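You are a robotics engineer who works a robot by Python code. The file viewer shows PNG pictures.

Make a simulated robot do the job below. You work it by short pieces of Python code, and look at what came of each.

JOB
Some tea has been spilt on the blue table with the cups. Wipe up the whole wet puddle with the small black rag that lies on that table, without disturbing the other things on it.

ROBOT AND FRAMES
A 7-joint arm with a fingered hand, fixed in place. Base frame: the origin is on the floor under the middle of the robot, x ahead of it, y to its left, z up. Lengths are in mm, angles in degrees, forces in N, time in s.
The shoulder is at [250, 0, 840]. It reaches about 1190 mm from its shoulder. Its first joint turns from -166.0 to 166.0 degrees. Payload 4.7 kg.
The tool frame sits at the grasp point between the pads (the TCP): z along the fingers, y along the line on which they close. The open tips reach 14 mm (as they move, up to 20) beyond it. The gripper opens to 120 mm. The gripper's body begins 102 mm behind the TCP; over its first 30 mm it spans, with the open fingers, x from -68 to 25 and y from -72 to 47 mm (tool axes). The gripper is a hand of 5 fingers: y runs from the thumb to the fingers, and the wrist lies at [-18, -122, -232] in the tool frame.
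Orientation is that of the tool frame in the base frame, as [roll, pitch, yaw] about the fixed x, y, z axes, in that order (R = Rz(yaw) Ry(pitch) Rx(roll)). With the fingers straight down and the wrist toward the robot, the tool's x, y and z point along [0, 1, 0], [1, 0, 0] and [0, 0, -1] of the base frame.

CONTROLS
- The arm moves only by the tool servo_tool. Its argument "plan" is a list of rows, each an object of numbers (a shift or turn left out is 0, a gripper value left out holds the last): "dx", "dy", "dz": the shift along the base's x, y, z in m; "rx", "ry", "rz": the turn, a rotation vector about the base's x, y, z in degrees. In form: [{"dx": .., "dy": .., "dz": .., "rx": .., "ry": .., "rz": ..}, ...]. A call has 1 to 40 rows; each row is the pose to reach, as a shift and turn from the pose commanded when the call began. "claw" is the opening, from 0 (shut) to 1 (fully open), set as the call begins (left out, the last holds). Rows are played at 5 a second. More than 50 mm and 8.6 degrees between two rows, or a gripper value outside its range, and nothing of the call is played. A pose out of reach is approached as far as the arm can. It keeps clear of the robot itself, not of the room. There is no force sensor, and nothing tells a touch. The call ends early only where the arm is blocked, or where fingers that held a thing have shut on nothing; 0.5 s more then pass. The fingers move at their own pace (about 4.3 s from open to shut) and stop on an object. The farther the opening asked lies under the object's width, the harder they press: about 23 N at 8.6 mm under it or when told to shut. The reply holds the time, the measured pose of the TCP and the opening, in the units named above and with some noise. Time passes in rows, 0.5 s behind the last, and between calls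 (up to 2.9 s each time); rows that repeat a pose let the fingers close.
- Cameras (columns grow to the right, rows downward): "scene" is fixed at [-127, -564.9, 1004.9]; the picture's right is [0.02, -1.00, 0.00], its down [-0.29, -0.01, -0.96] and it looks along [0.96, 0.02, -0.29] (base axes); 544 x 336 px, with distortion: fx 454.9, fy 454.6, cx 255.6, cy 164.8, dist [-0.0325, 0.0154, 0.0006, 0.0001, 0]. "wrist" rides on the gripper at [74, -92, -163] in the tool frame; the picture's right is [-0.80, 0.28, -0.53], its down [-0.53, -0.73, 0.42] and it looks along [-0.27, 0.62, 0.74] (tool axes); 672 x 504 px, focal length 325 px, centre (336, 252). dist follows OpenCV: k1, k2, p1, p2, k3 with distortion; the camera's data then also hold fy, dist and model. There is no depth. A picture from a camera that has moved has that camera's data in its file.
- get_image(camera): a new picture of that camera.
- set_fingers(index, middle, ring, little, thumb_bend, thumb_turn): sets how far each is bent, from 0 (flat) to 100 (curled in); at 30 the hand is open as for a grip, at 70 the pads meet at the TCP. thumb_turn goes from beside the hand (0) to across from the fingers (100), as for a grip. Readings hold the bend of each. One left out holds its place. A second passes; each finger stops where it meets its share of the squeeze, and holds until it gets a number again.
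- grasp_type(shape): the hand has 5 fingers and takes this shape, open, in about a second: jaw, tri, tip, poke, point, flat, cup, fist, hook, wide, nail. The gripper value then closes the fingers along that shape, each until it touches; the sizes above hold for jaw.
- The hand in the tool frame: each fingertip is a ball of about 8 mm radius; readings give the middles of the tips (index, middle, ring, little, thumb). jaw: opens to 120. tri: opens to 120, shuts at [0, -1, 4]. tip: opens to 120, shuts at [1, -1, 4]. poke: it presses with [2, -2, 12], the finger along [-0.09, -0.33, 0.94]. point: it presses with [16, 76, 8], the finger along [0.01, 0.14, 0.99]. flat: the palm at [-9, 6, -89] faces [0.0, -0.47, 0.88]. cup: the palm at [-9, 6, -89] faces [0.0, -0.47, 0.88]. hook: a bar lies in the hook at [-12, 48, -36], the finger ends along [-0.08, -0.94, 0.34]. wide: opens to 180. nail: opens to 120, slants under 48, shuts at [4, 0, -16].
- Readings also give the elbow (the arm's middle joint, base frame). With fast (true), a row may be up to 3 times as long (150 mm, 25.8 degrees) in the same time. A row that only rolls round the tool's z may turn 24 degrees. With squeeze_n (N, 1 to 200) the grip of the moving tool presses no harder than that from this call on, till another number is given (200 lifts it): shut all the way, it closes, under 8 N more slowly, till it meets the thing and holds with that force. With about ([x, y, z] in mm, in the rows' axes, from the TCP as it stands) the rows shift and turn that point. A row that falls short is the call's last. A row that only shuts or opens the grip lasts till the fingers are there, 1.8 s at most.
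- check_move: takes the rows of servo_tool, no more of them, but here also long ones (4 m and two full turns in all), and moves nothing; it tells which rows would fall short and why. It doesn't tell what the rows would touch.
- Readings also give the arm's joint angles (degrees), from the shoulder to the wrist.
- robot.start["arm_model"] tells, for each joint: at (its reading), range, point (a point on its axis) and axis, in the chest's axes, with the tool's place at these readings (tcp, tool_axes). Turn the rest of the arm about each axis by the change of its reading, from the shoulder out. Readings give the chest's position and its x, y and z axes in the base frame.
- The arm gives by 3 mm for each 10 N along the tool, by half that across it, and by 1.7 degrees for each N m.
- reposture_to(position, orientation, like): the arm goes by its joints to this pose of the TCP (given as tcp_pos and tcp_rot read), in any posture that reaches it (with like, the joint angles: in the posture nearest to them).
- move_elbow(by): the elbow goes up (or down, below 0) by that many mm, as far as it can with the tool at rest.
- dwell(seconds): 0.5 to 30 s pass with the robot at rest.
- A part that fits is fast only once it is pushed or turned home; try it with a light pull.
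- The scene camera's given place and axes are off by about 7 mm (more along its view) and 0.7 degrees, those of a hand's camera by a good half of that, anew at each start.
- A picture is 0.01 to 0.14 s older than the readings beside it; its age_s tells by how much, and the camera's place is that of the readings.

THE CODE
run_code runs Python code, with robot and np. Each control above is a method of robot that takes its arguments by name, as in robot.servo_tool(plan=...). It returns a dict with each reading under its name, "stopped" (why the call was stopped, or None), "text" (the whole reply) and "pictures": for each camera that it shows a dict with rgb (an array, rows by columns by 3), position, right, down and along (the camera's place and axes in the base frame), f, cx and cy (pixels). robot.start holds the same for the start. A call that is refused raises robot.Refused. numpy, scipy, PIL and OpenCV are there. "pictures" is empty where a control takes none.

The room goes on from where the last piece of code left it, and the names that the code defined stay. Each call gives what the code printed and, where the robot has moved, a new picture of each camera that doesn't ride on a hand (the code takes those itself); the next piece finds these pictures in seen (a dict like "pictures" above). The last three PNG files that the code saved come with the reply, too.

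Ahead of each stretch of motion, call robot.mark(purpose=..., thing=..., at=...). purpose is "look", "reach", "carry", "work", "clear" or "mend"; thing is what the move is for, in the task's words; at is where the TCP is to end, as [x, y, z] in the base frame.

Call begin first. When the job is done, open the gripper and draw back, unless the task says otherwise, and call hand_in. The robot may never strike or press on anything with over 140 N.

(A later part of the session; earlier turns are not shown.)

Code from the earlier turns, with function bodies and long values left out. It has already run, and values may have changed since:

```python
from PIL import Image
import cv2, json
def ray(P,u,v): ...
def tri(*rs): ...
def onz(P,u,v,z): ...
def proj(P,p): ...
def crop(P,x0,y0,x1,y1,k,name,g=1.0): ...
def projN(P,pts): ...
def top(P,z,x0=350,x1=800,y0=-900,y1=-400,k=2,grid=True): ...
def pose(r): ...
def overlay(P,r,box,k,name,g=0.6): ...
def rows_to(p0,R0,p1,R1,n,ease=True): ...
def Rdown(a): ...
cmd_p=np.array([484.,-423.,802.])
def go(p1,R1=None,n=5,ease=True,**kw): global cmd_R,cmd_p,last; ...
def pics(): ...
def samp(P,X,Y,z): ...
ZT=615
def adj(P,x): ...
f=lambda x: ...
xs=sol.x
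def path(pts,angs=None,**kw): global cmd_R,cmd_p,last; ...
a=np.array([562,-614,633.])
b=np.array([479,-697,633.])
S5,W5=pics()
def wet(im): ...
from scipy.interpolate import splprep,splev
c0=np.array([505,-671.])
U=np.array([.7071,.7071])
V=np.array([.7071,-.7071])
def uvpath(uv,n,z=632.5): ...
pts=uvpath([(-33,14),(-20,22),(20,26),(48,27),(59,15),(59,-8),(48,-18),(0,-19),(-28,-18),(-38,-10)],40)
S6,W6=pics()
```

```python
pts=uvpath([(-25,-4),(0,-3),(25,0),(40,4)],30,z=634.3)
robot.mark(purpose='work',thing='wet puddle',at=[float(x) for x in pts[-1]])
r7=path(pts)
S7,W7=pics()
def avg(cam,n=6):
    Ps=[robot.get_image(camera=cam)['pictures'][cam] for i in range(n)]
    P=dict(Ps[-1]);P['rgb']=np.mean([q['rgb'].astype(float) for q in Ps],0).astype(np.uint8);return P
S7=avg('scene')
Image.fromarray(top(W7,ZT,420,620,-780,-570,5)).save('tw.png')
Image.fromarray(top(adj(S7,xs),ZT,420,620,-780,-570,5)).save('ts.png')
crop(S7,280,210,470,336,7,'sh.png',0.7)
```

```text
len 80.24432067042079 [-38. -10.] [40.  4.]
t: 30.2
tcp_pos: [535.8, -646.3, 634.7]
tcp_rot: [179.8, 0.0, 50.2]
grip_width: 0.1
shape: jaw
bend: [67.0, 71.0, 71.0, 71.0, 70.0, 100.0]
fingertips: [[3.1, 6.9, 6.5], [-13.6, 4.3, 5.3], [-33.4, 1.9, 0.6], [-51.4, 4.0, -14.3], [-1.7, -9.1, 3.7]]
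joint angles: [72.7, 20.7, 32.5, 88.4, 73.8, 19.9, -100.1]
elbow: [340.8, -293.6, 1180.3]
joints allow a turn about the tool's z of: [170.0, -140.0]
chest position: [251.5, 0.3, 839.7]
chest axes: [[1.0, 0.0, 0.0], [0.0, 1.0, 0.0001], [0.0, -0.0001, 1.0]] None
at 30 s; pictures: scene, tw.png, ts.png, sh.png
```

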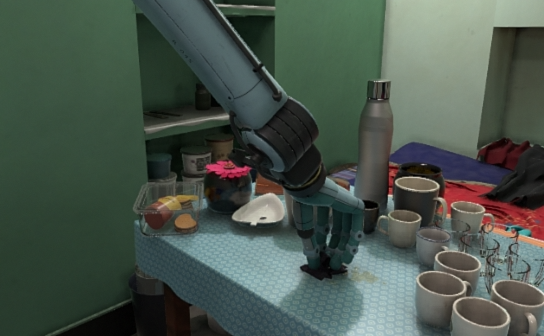

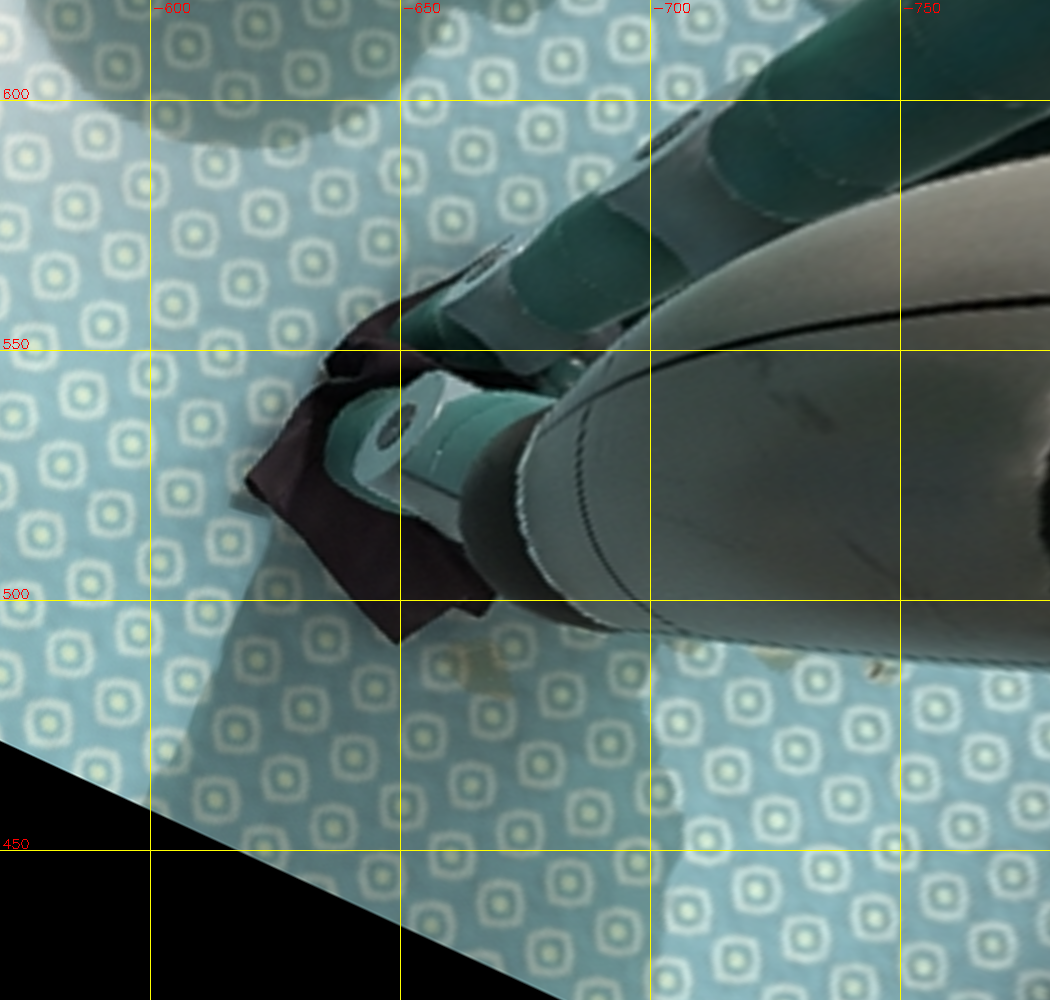

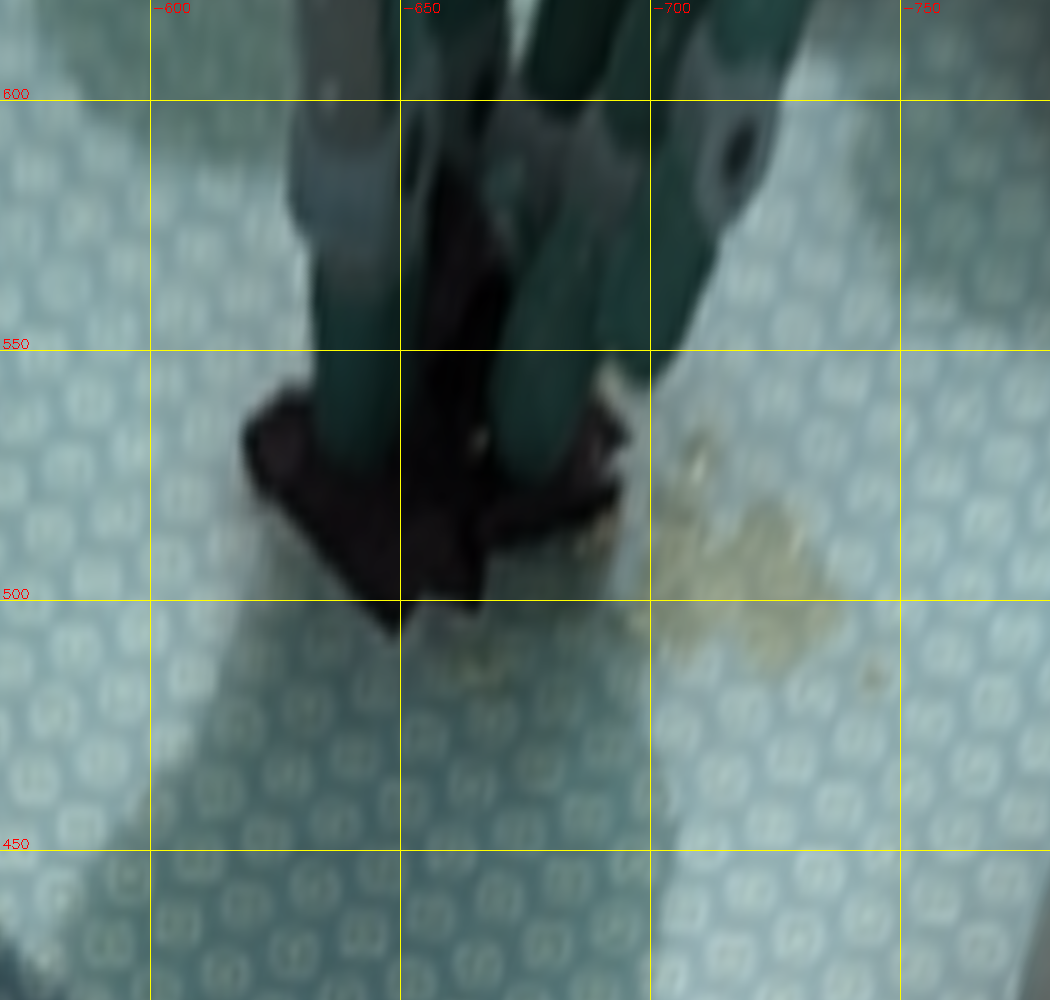

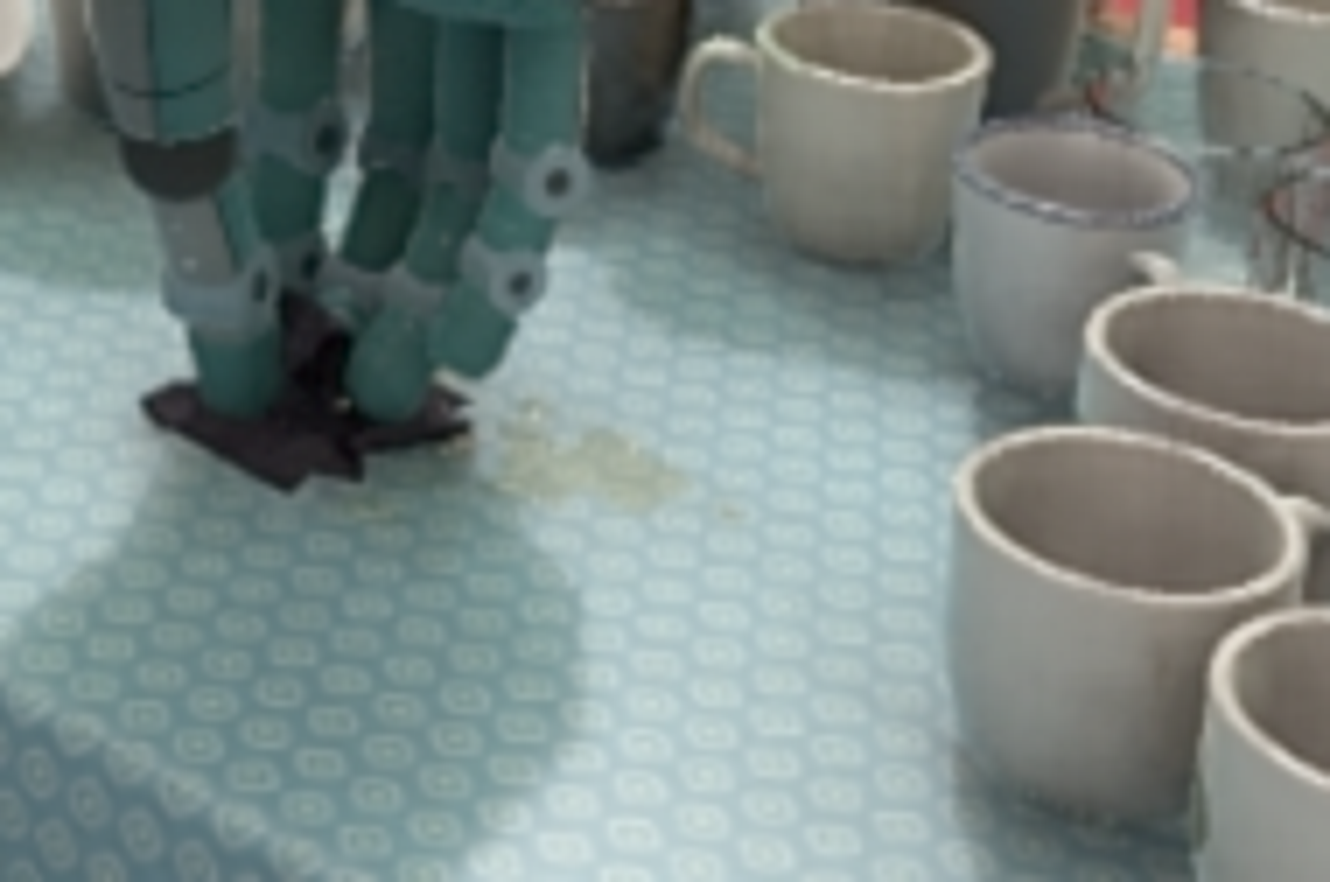

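```python
pts=uvpath([(39,24),(29,39),(10,42),(-20,40),(-45,37)],40,z=634.3)
robot.mark(purpose='work',thing='wet puddle',at=[float(x) for x in pts[-1]])
r8=path(pts)
def look():
    Sx=avg('scene');Wx=avg('wrist',2)
    Image.fromarray(top(Wx,ZT,420,620,-780,-570,5)).save('tw.png')
    crop(Wx,130,130,672,504,2,'w2c.png',0.8)
    crop(Sx,280,210,470,336,7,'sh.png',0.7)
    return Sx,Wx
S8,W8=look()
```

```text
len 113.40530014189552 [-45.   4.] [40.9 42. ]
t: 38.6
tcp_pos: [501.2, -729.0, 635.4]
tcp_rot: [179.8, 0.1, 50.1]
grip_width: 0.1
shape: jaw
bend: [67.0, 71.0, 71.0, 71.0, 70.0, 100.0]
fingertips: [[3.1, 6.9, 6.5], [-13.6, 4.3, 5.3], [-33.4, 1.9, 0.6], [-51.4, 4.0, -14.3], [-1.7, -9.1, 3.7]]
joint angles: [77.7, 31.0, 24.6, 80.9, 61.5, 25.0, -90.9]
elbow: [325.0, -342.4, 1152.2]
joints allow a turn about the tool's z of: [30.0, -140.0]
chest position: [251.5, 0.3, 839.7]
chest axes: [[1.0, 0.0, 0.0], [0.0, 1.0, 0.0001], [0.0, -0.0001, 1.0]] None
at 39 s; pictures: scene, tw.png, w2c.png, sh.png
```

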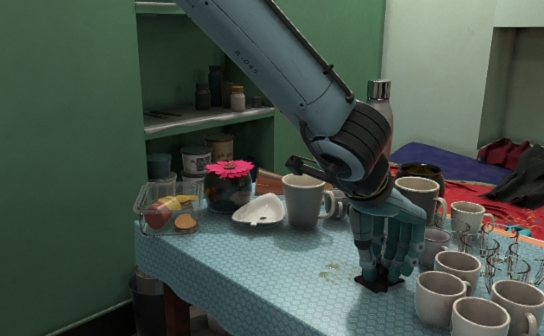

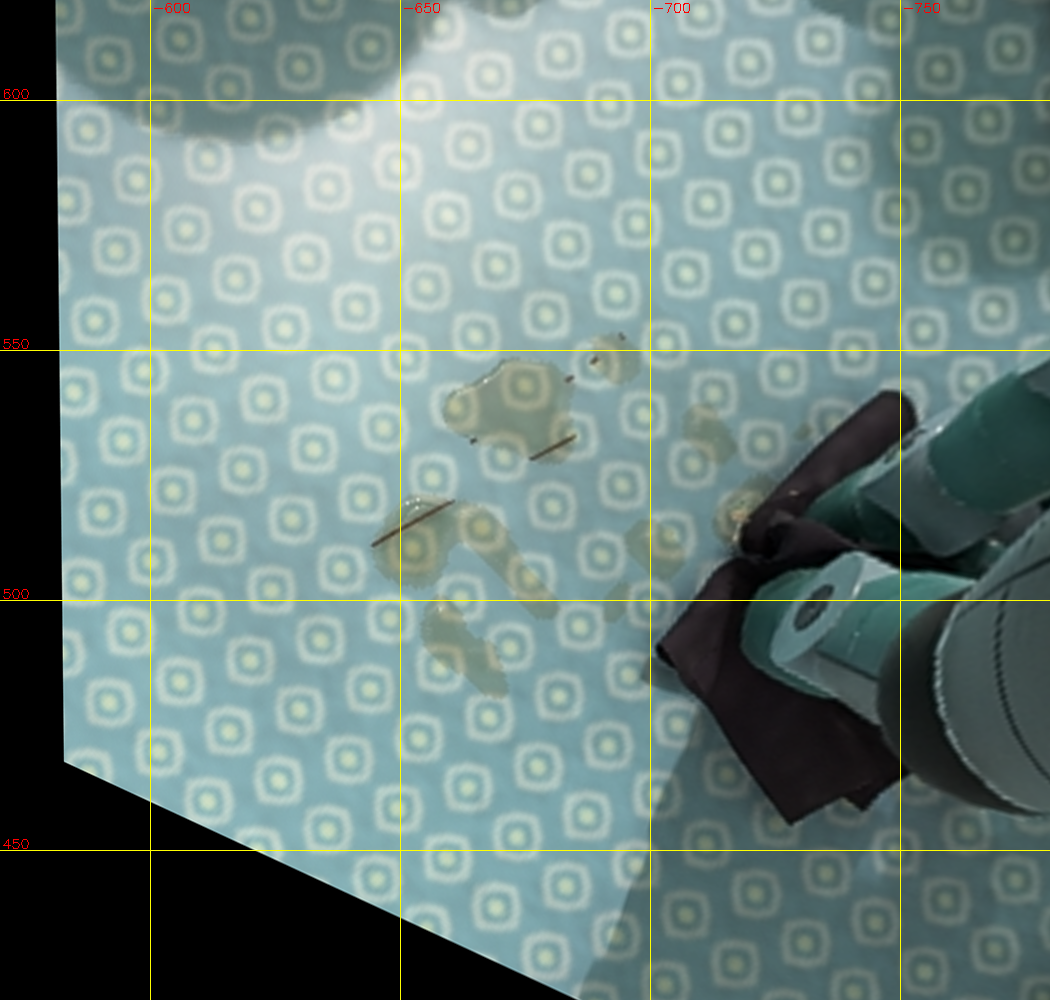

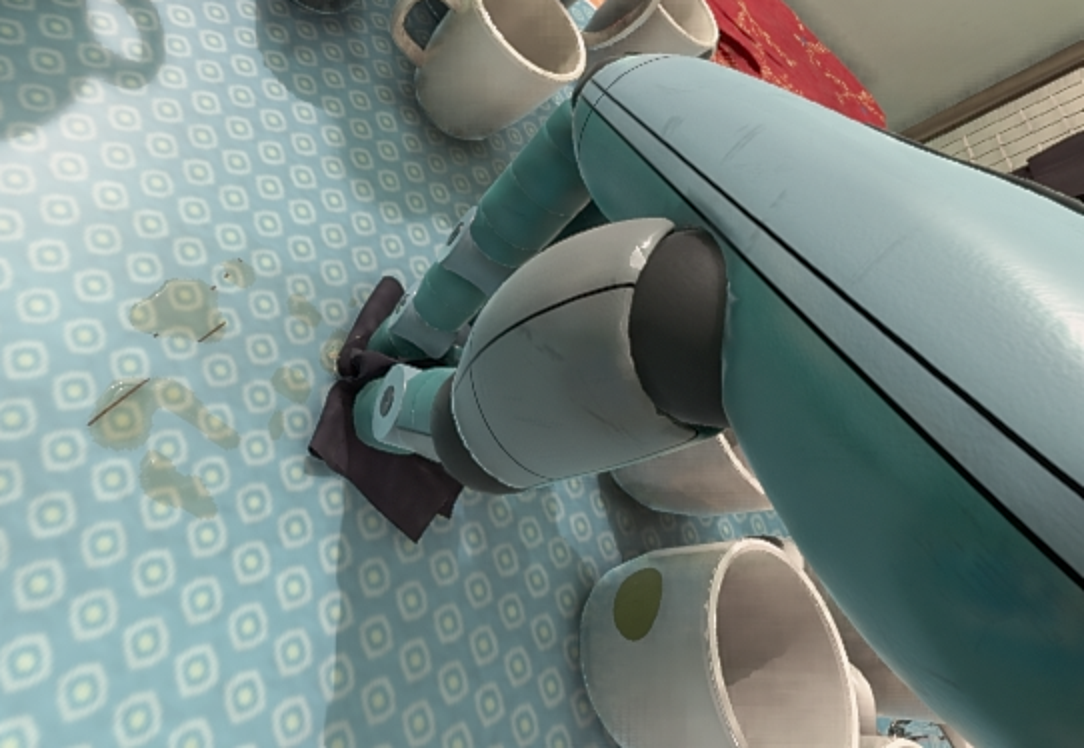

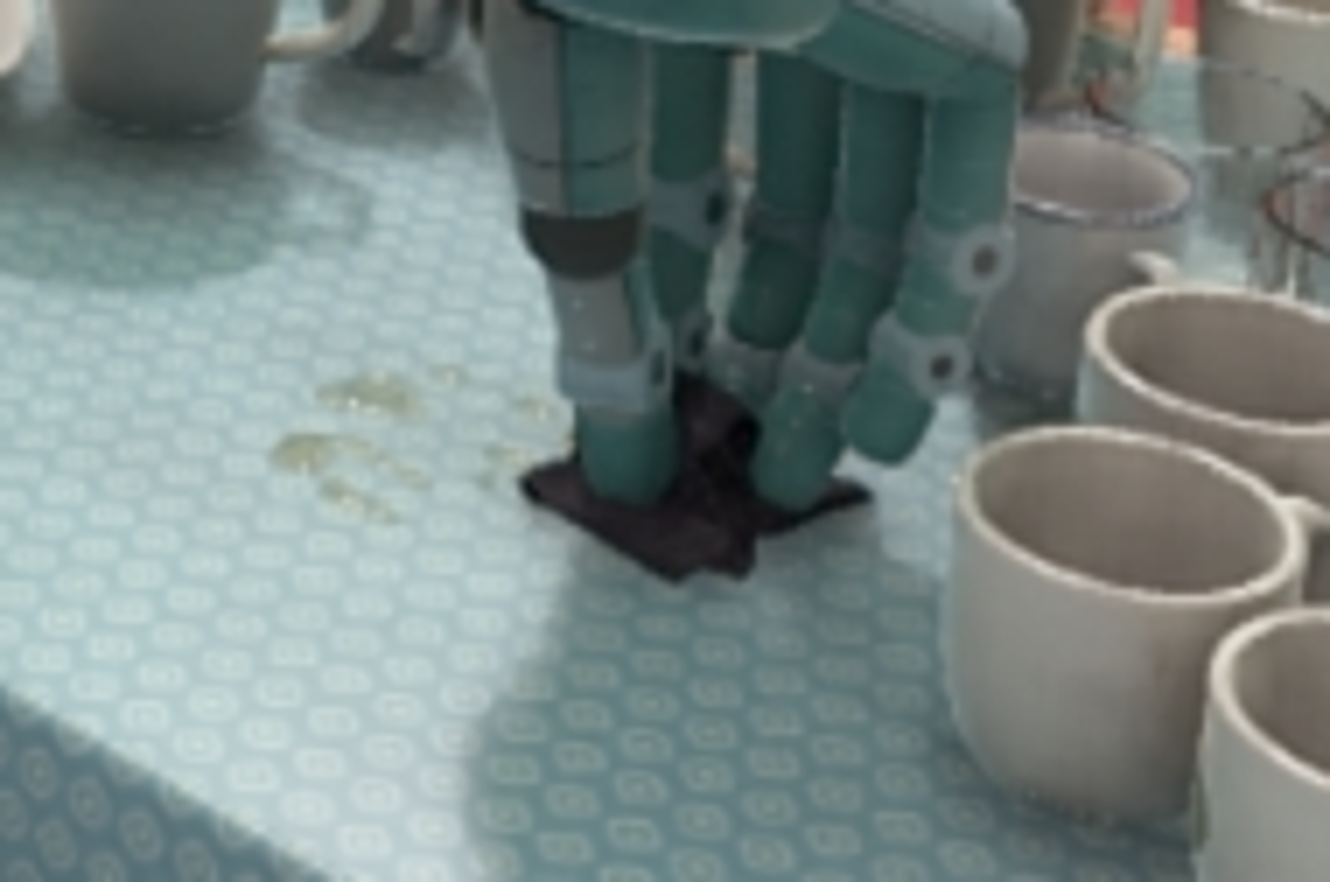

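```python
def xypath(xy,n,z=634.3):
    return uvpath([((np.array(q)-c0)@U,(np.array(q)-c0)@V) for q in xy],n,z)
pts=xypath([(520,-718),(537,-706),(548,-688),(542,-667),(520,-649),(500,-653),(495,-668),(492,-685),(484,-702)],64)
robot.mark(purpose='work',thing='wet puddle',at=[float(x) for x in pts[-1]])
path(pts[:28]);r9=path(pts[28:])
S9,W9=look()
```

```text
len 190.61731650612867 [-45.  -16.3] [30.5 47.4]
t: 44.5
tcp_pos: [546.5, -673.1, 635.5]
tcp_rot: [179.7, 0.2, 50.2]
grip_width: 0.1
shape: jaw
bend: [67.0, 71.0, 71.0, 71.0, 70.0, 100.0]
fingertips: [[2.5, 8.1, 6.1], [-13.6, 4.3, 5.3], [-33.4, 1.9, 0.6], [-51.4, 4.0, -14.3], [-1.7, -9.1, 3.7]]
joint angles: [72.7, 24.1, 30.7, 84.8, 68.8, 20.6, -94.7]
elbow: [347.5, -309.5, 1167.8]
joints allow a turn about the tool's z of: [170.0, -140.0]
chest position: [251.5, 0.3, 839.7]
chest axes: [[1.0, 0.0, 0.0], [0.0, 1.0, 0.0001], [0.0, -0.0001, 1.0]] None
t: 52.1
tcp_pos: [485.1, -701.4, 635.3]
tcp_rot: [179.8, 0.1, 50.2]
grip_width: 0.1
shape: jaw
bend: [67.0, 71.0, 71.0, 71.0, 70.0, 100.0]
fingertips: [[1.7, 6.4, 5.9], [-13.6, 4.3, 5.3], [-33.4, 1.9, 0.6], [-51.4, 4.0, -14.3], [-1.7, -9.1, 3.7]]
joint angles: [78.5, 26.7, 27.9, 84.2, 65.9, 24.5, -96.3]
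elbow: [317.5, -327.7, 1167.5]
joints allow a turn about the tool's z of: [170.0, -140.0]
chest position: [251.5, 0.4, 839.7]
chest axes: [[1.0, 0.0, 0.0], [0.0, 1.0, 0.0], [0.0, 0.0, 1.0]] None
at 52 s; pictures: scene, tw.png, w2c.png, sh.png
```

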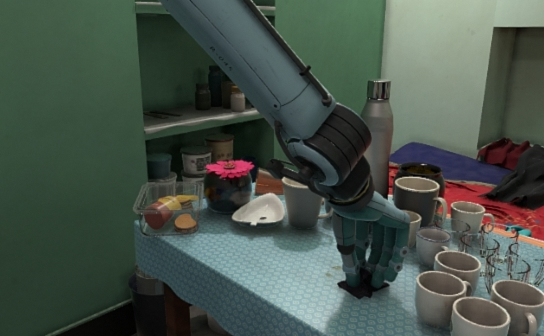

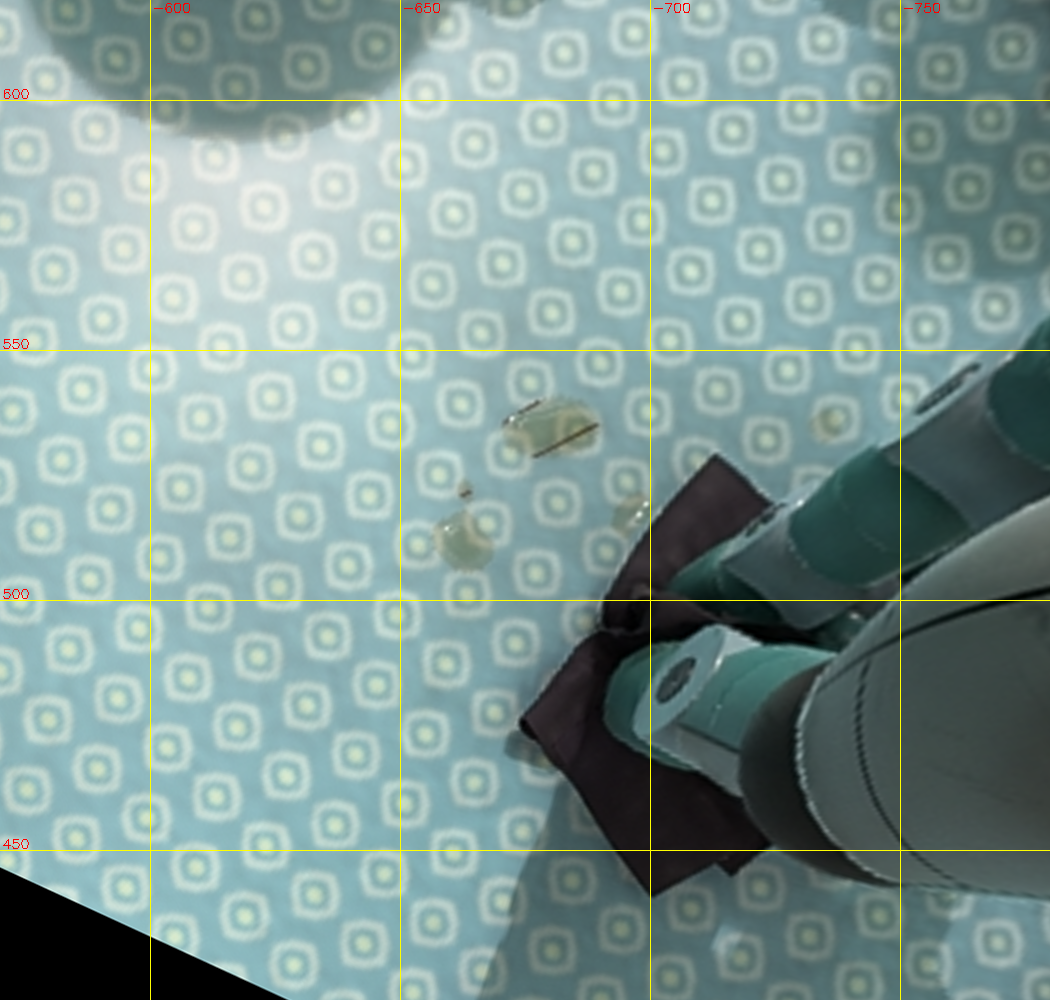

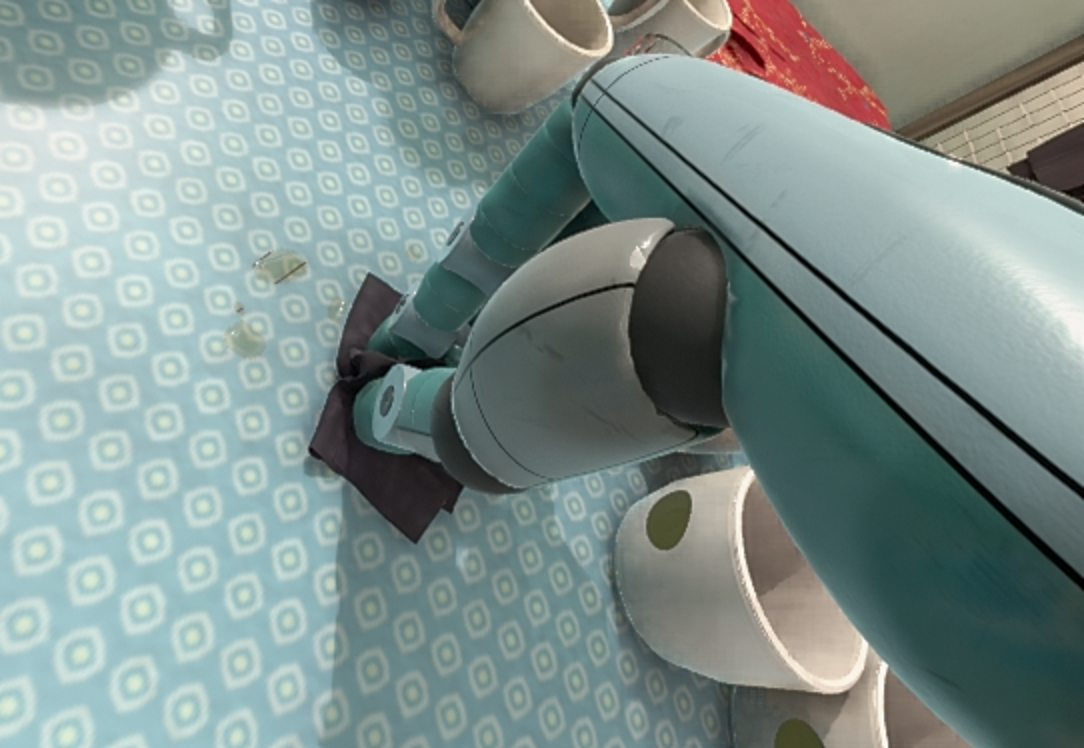

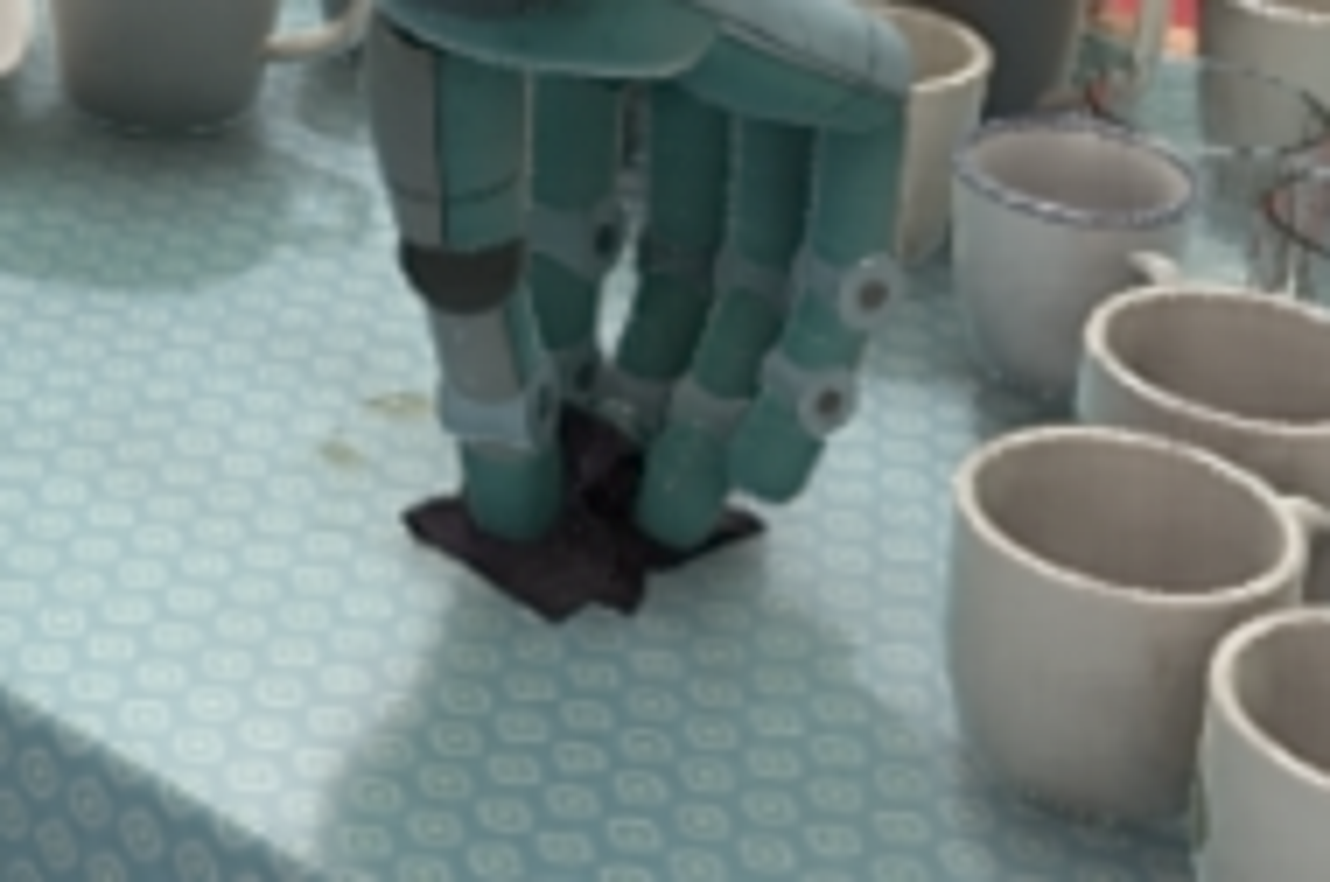

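```python
pts=xypath([(498,-725),(518,-731),(537,-728),(535,-708),(533,-690),(537,-674),(522,-659),(510,-652)],60)
robot.mark(purpose='work',thing='wet puddle',at=[float(x) for x in pts[-1]])
path(pts[:25]);r10=path(pts[25:])
S10,W10=look()
```

```text
len 159.93755699265614 [-43.7  -9.9] [22.6 63. ]
t: 57.5
tcp_pos: [536.3, -730.1, 635.6]
tcp_rot: [179.9, 0.1, 50.1]
grip_width: 0.1
shape: jaw
bend: [67.0, 71.0, 71.0, 71.0, 70.0, 100.0]
fingertips: [[1.7, 6.4, 5.9], [-13.6, 4.3, 5.3], [-33.4, 1.9, 0.6], [-51.4, 4.0, -14.3], [-1.7, -9.1, 3.7]]
joint angles: [74.8, 32.4, 23.5, 80.0, 59.7, 23.5, -86.6]
elbow: [344.6, -343.3, 1148.7]
joints allow a turn about the tool's z of: [20.0, -140.0]
chest position: [251.5, 0.3, 839.7]
chest axes: [[1.0, 0.0, 0.0], [0.0, 1.0, 0.0001], [0.0, -0.0001, 1.0]] None
t: 64.9
tcp_pos: [512.3, -653.4, 634.5]
tcp_rot: [179.7, 0.2, 50.1]
grip_width: 0.1
shape: jaw
bend: [67.0, 71.0, 71.0, 71.0, 70.0, 100.0]
fingertips: [[1.7, 8.5, 5.9], [-14.3, 4.3, 5.2], [-33.4, 1.9, 0.6], [-51.4, 4.0, -14.3], [-1.7, -9.1, 3.7]]
joint angles: [75.1, 19.2, 35.3, 86.6, 71.9, 21.5, -100.0]
elbow: [328.1, -292.5, 1177.9]
joints allow a turn about the tool's z of: [170.0, -140.0]
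chest position: [251.5, 0.3, 839.7]
chest axes: [[1.0, 0.0, 0.0], [0.0, 1.0, 0.0001], [0.0, -0.0001, 1.0]] None
at 65 s; pictures: scene, tw.png, w2c.png, sh.png
```

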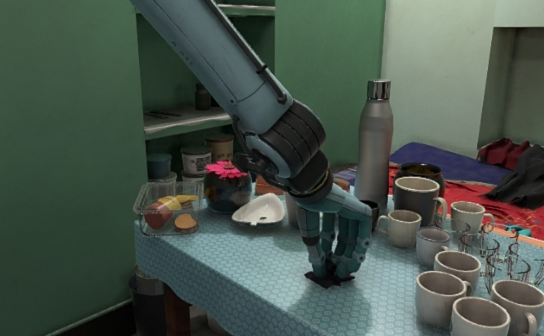

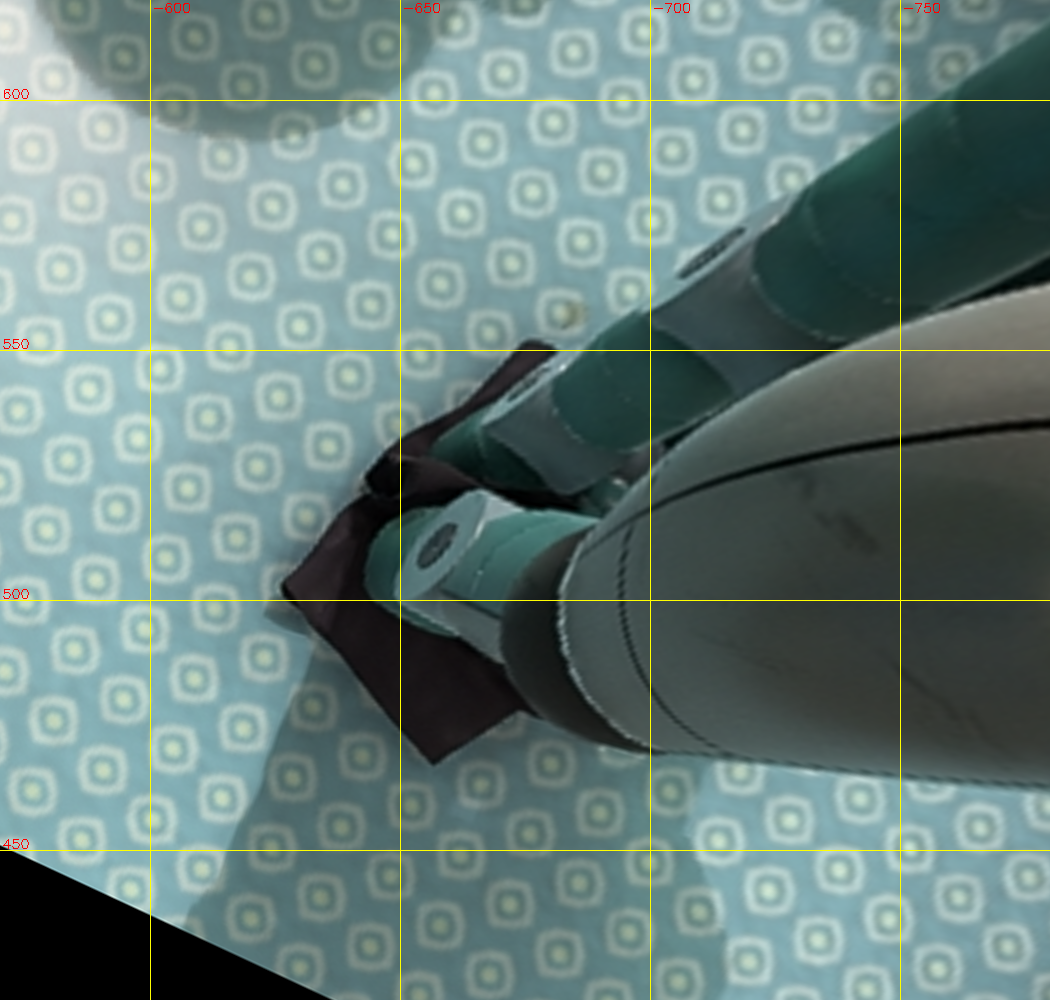

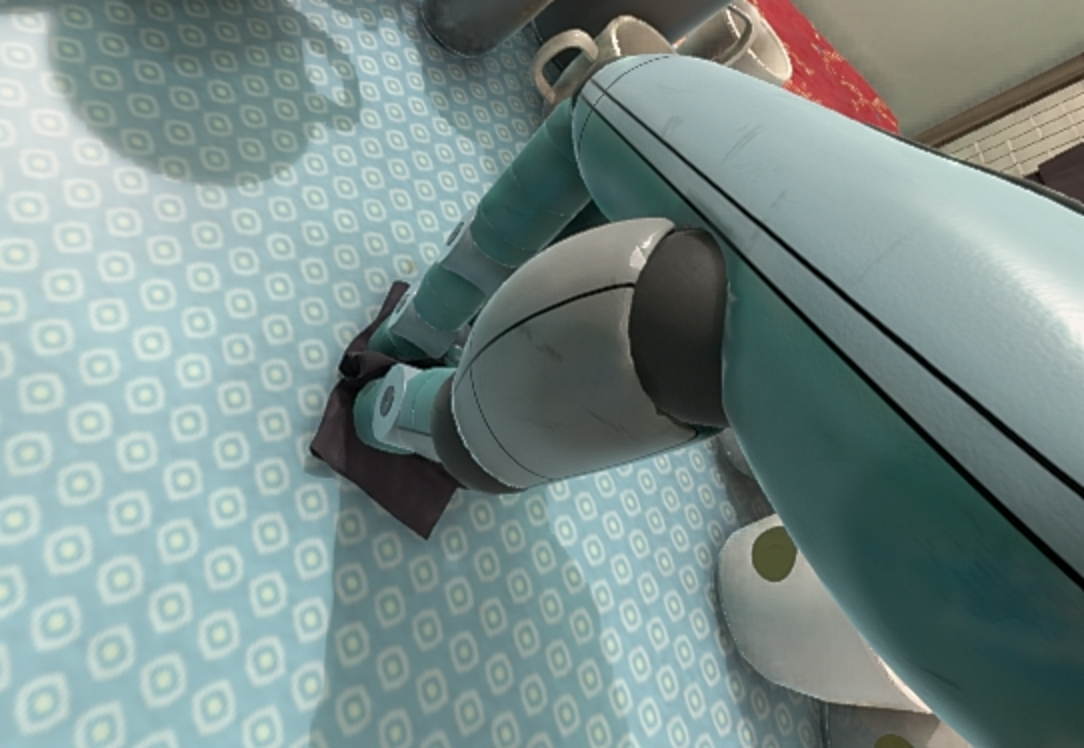

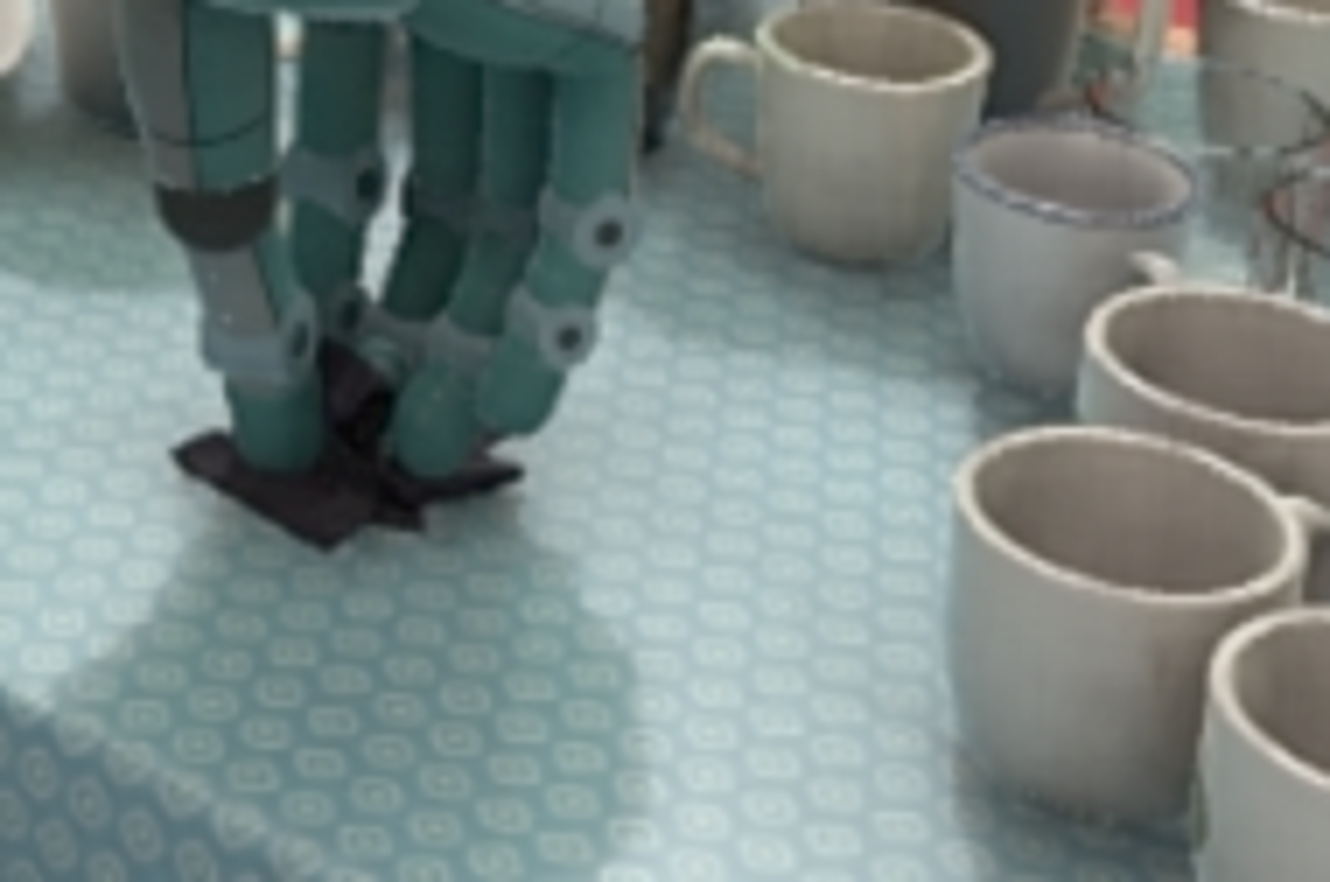

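```python
pts=xypath([(532,-669),(556,-679),(559,-692),(540,-703),(515,-711),(494,-716)],40)
robot.mark(purpose='work',thing='wet puddle',at=[float(x) for x in pts[-1]])
r11=path(pts)
S11,W11=look()
```

```text
len 139.15272968001165 [-39.6  -9.9] [30.6 54.1]
t: 73.2
tcp_pos: [497.0, -716.0, 634.8]
tcp_rot: [179.7, -0.1, 50.0]
grip_width: 0.1
shape: jaw
bend: [67.0, 71.0, 71.0, 71.0, 70.0, 100.0]
fingertips: [[1.7, 8.5, 5.9], [-13.0, 3.8, 5.2], [-33.4, 1.9, 0.6], [-51.4, 4.0, -14.3], [-1.7, -9.1, 3.7]]
joint angles: [77.8, 29.1, 25.9, 82.6, 63.7, 24.5, -93.2]
elbow: [321.3, -336.4, 1157.6]
joints allow a turn about the tool's z of: [170.0, -140.0]
chest position: [251.5, 0.3, 839.7]
chest axes: [[1.0, 0.0, 0.0], [0.0, 1.0, 0.0001], [0.0, -0.0001, 1.0]] None
at 73 s; pictures: scene, tw.png, w2c.png, sh.png
```

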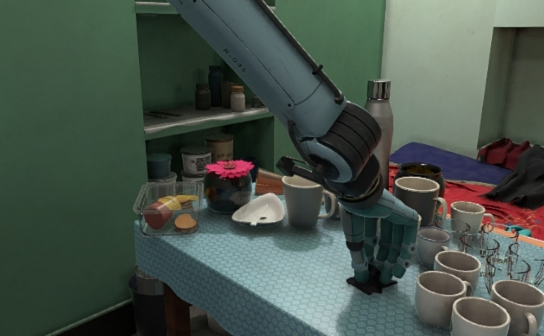

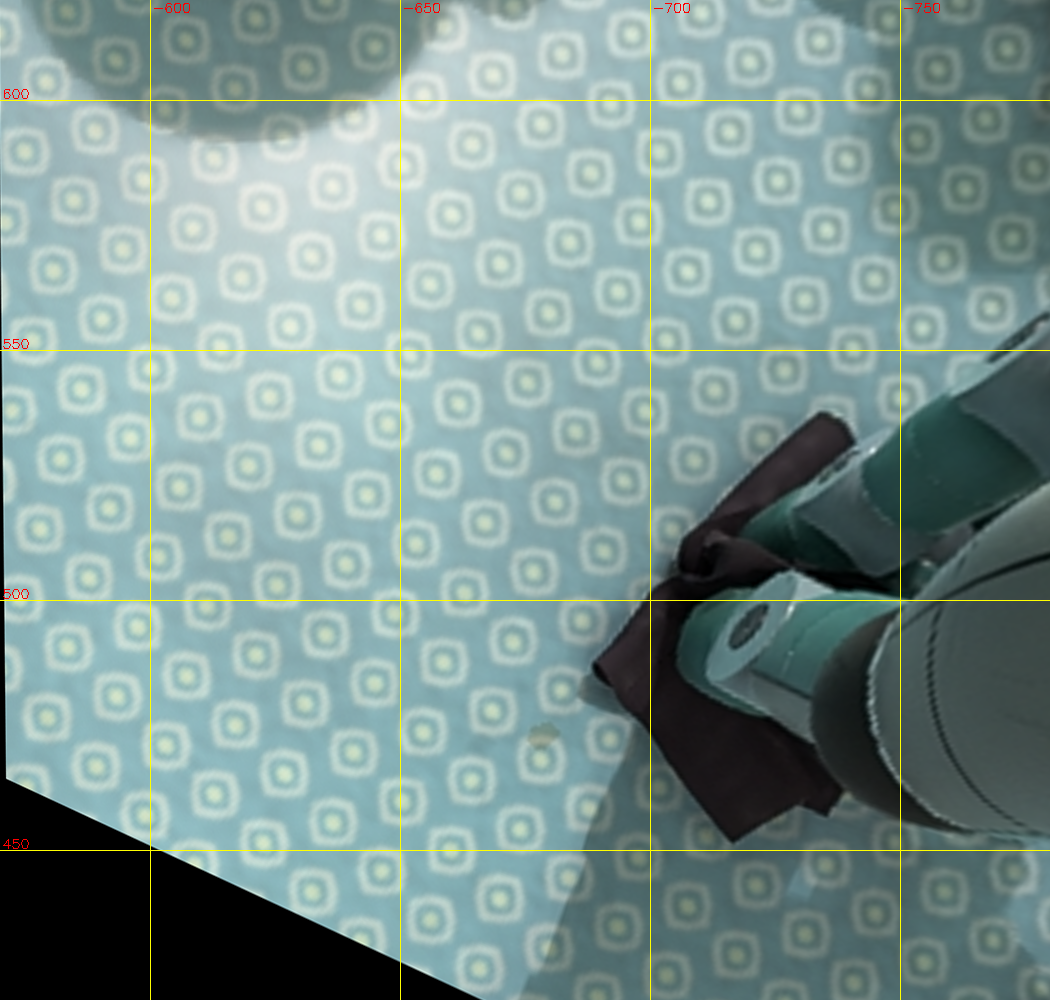

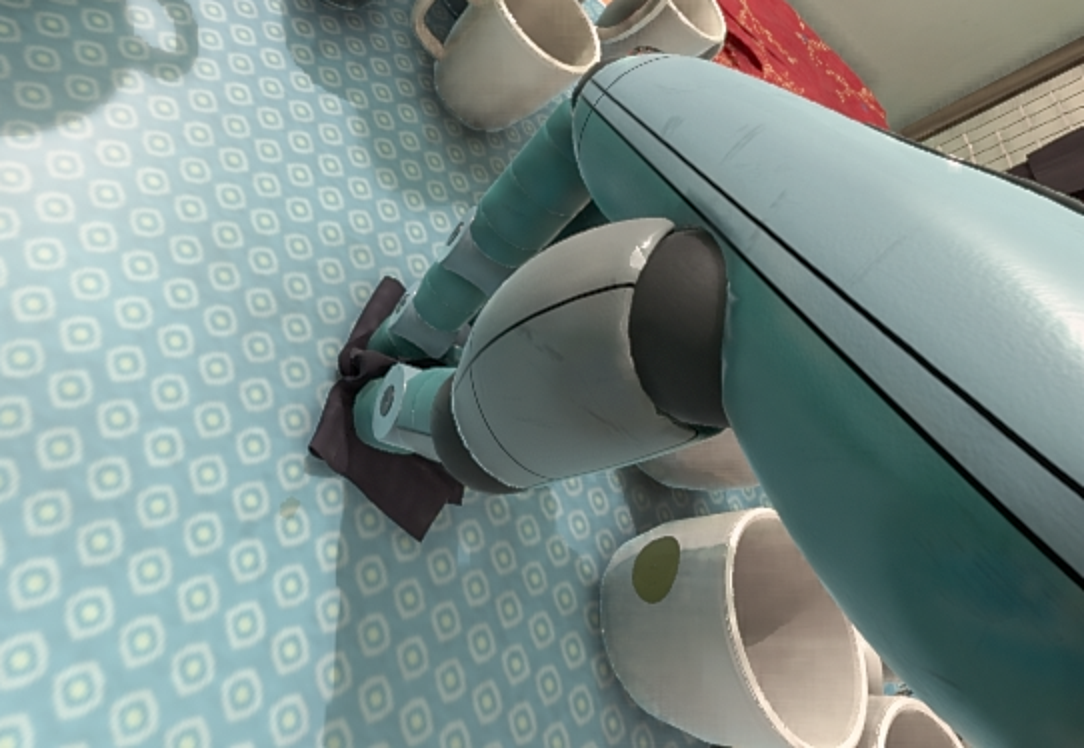

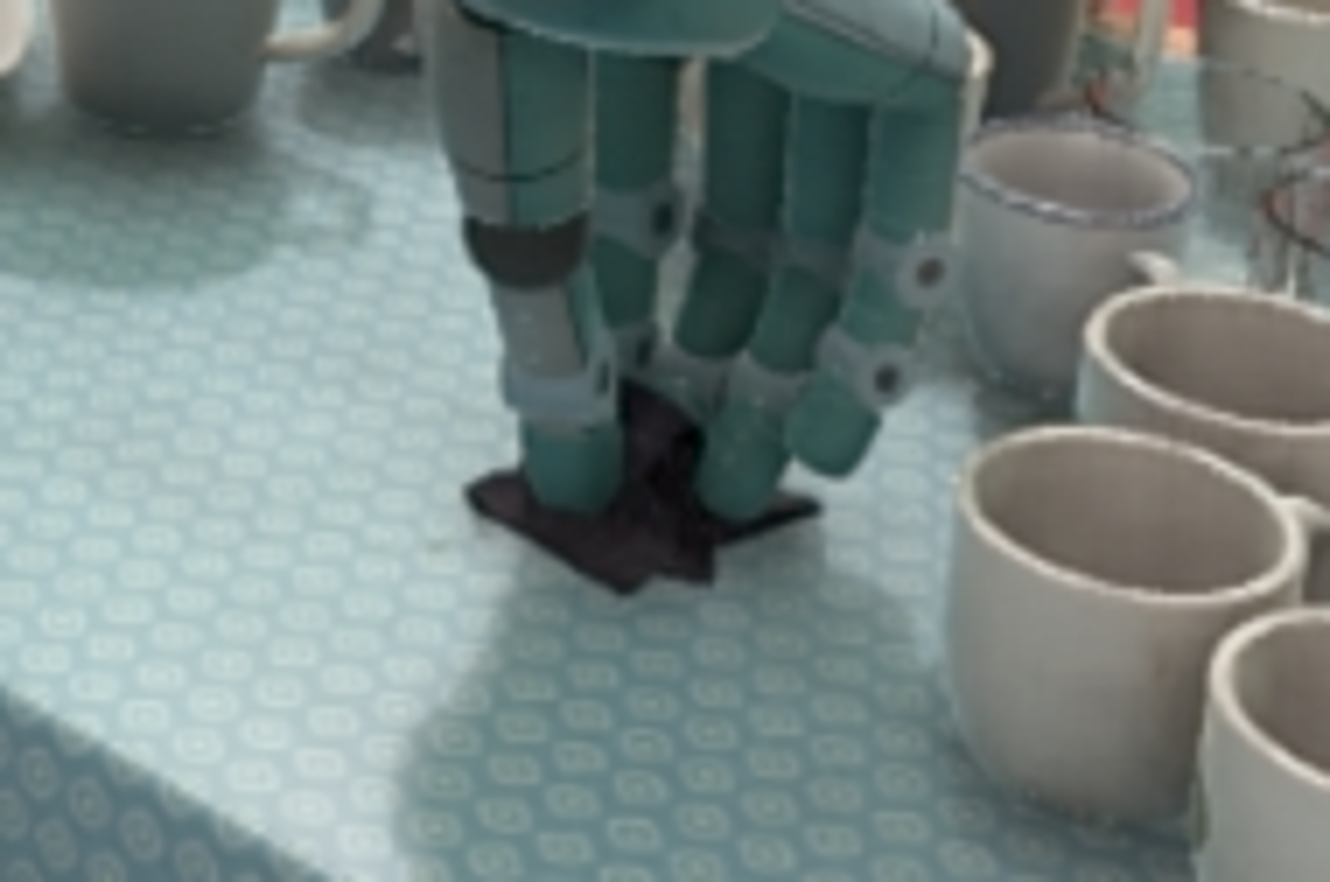

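```python
pts=xypath([(479,-700),(472,-683),(480,-670),(495,-655)],24)
robot.mark(purpose='work',thing='wet puddle',at=[float(x) for x in pts[-1]])
r12=path(pts)
robot.mark(purpose='carry',thing='small black rag',at=[580,-542,635])
r13=path([[499,-650,643],[513,-631,652],[535,-602,655],[557,-573,654],[573,-551,648],[579,-543,640],[580,-542,634.5]],[-40,-42,-44,-47,-49,-50,-50])
S13=avg('scene',12);W13=avg('wrist',2)
Image.fromarray(top(W13,ZT,420,620,-780,-570,5)).save('tw.png')
Image.fromarray(top(adj(S13,xs),ZT,420,620,-780,-570,5)).save('ts.png')
crop(S13,280,210,470,336,7,'sh.png',0.9)
```

```text
len 77.54145615210287 [-40.1 -18.8] [ 4.2 24. ]
t: 78.3
tcp_pos: [495.5, -655.7, 635.0]
tcp_rot: [179.9, 0.0, 50.1]
grip_width: 0.1
shape: jaw
bend: [67.0, 71.0, 71.0, 71.0, 70.0, 100.0]
fingertips: [[1.7, 8.5, 5.9], [-13.0, 3.8, 5.2], [-33.4, 1.9, 0.6], [-51.4, 4.0, -14.3], [-1.7, -9.1, 3.7]]
joint angles: [76.6, 20.0, 33.6, 88.0, 72.1, 22.2, -101.6]
elbow: [318.3, -294.2, 1178.3]
joints allow a turn about the tool's z of: [170.0, -140.0]
chest position: [251.5, 0.3, 839.7]
chest axes: [[1.0, 0.0, 0.0], [0.0, 1.0, 0.0001], [0.0, -0.0001, 1.0]] None
t: 80.3
tcp_pos: [581.5, -542.9, 636.0]
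tcp_rot: [-180.0, 0.1, 40.0]
grip_width: 0.1
shape: jaw
bend: [67.0, 71.0, 71.0, 71.0, 70.0, 100.0]
fingertips: [[1.7, 8.5, 5.9], [-14.6, 5.2, 5.4], [-33.4, 1.9, 0.6], [-51.4, 4.0, -14.3], [-1.7, -9.1, 3.7]]
joint angles: [62.6, 1.4, 52.9, 89.5, 91.2, 7.6, -101.3]
elbow: [354.9, -201.3, 1191.3]
joints allow a turn about the tool's z of: [150.0, -160.0]
chest position: [251.5, 0.3, 839.7]
chest axes: [[1.0, -0.0001, 0.0], [0.0001, 1.0, 0.0], [0.0, 0.0, 1.0]] None
at 80 s; pictures: scene, tw.png, ts.png, sh.png
```

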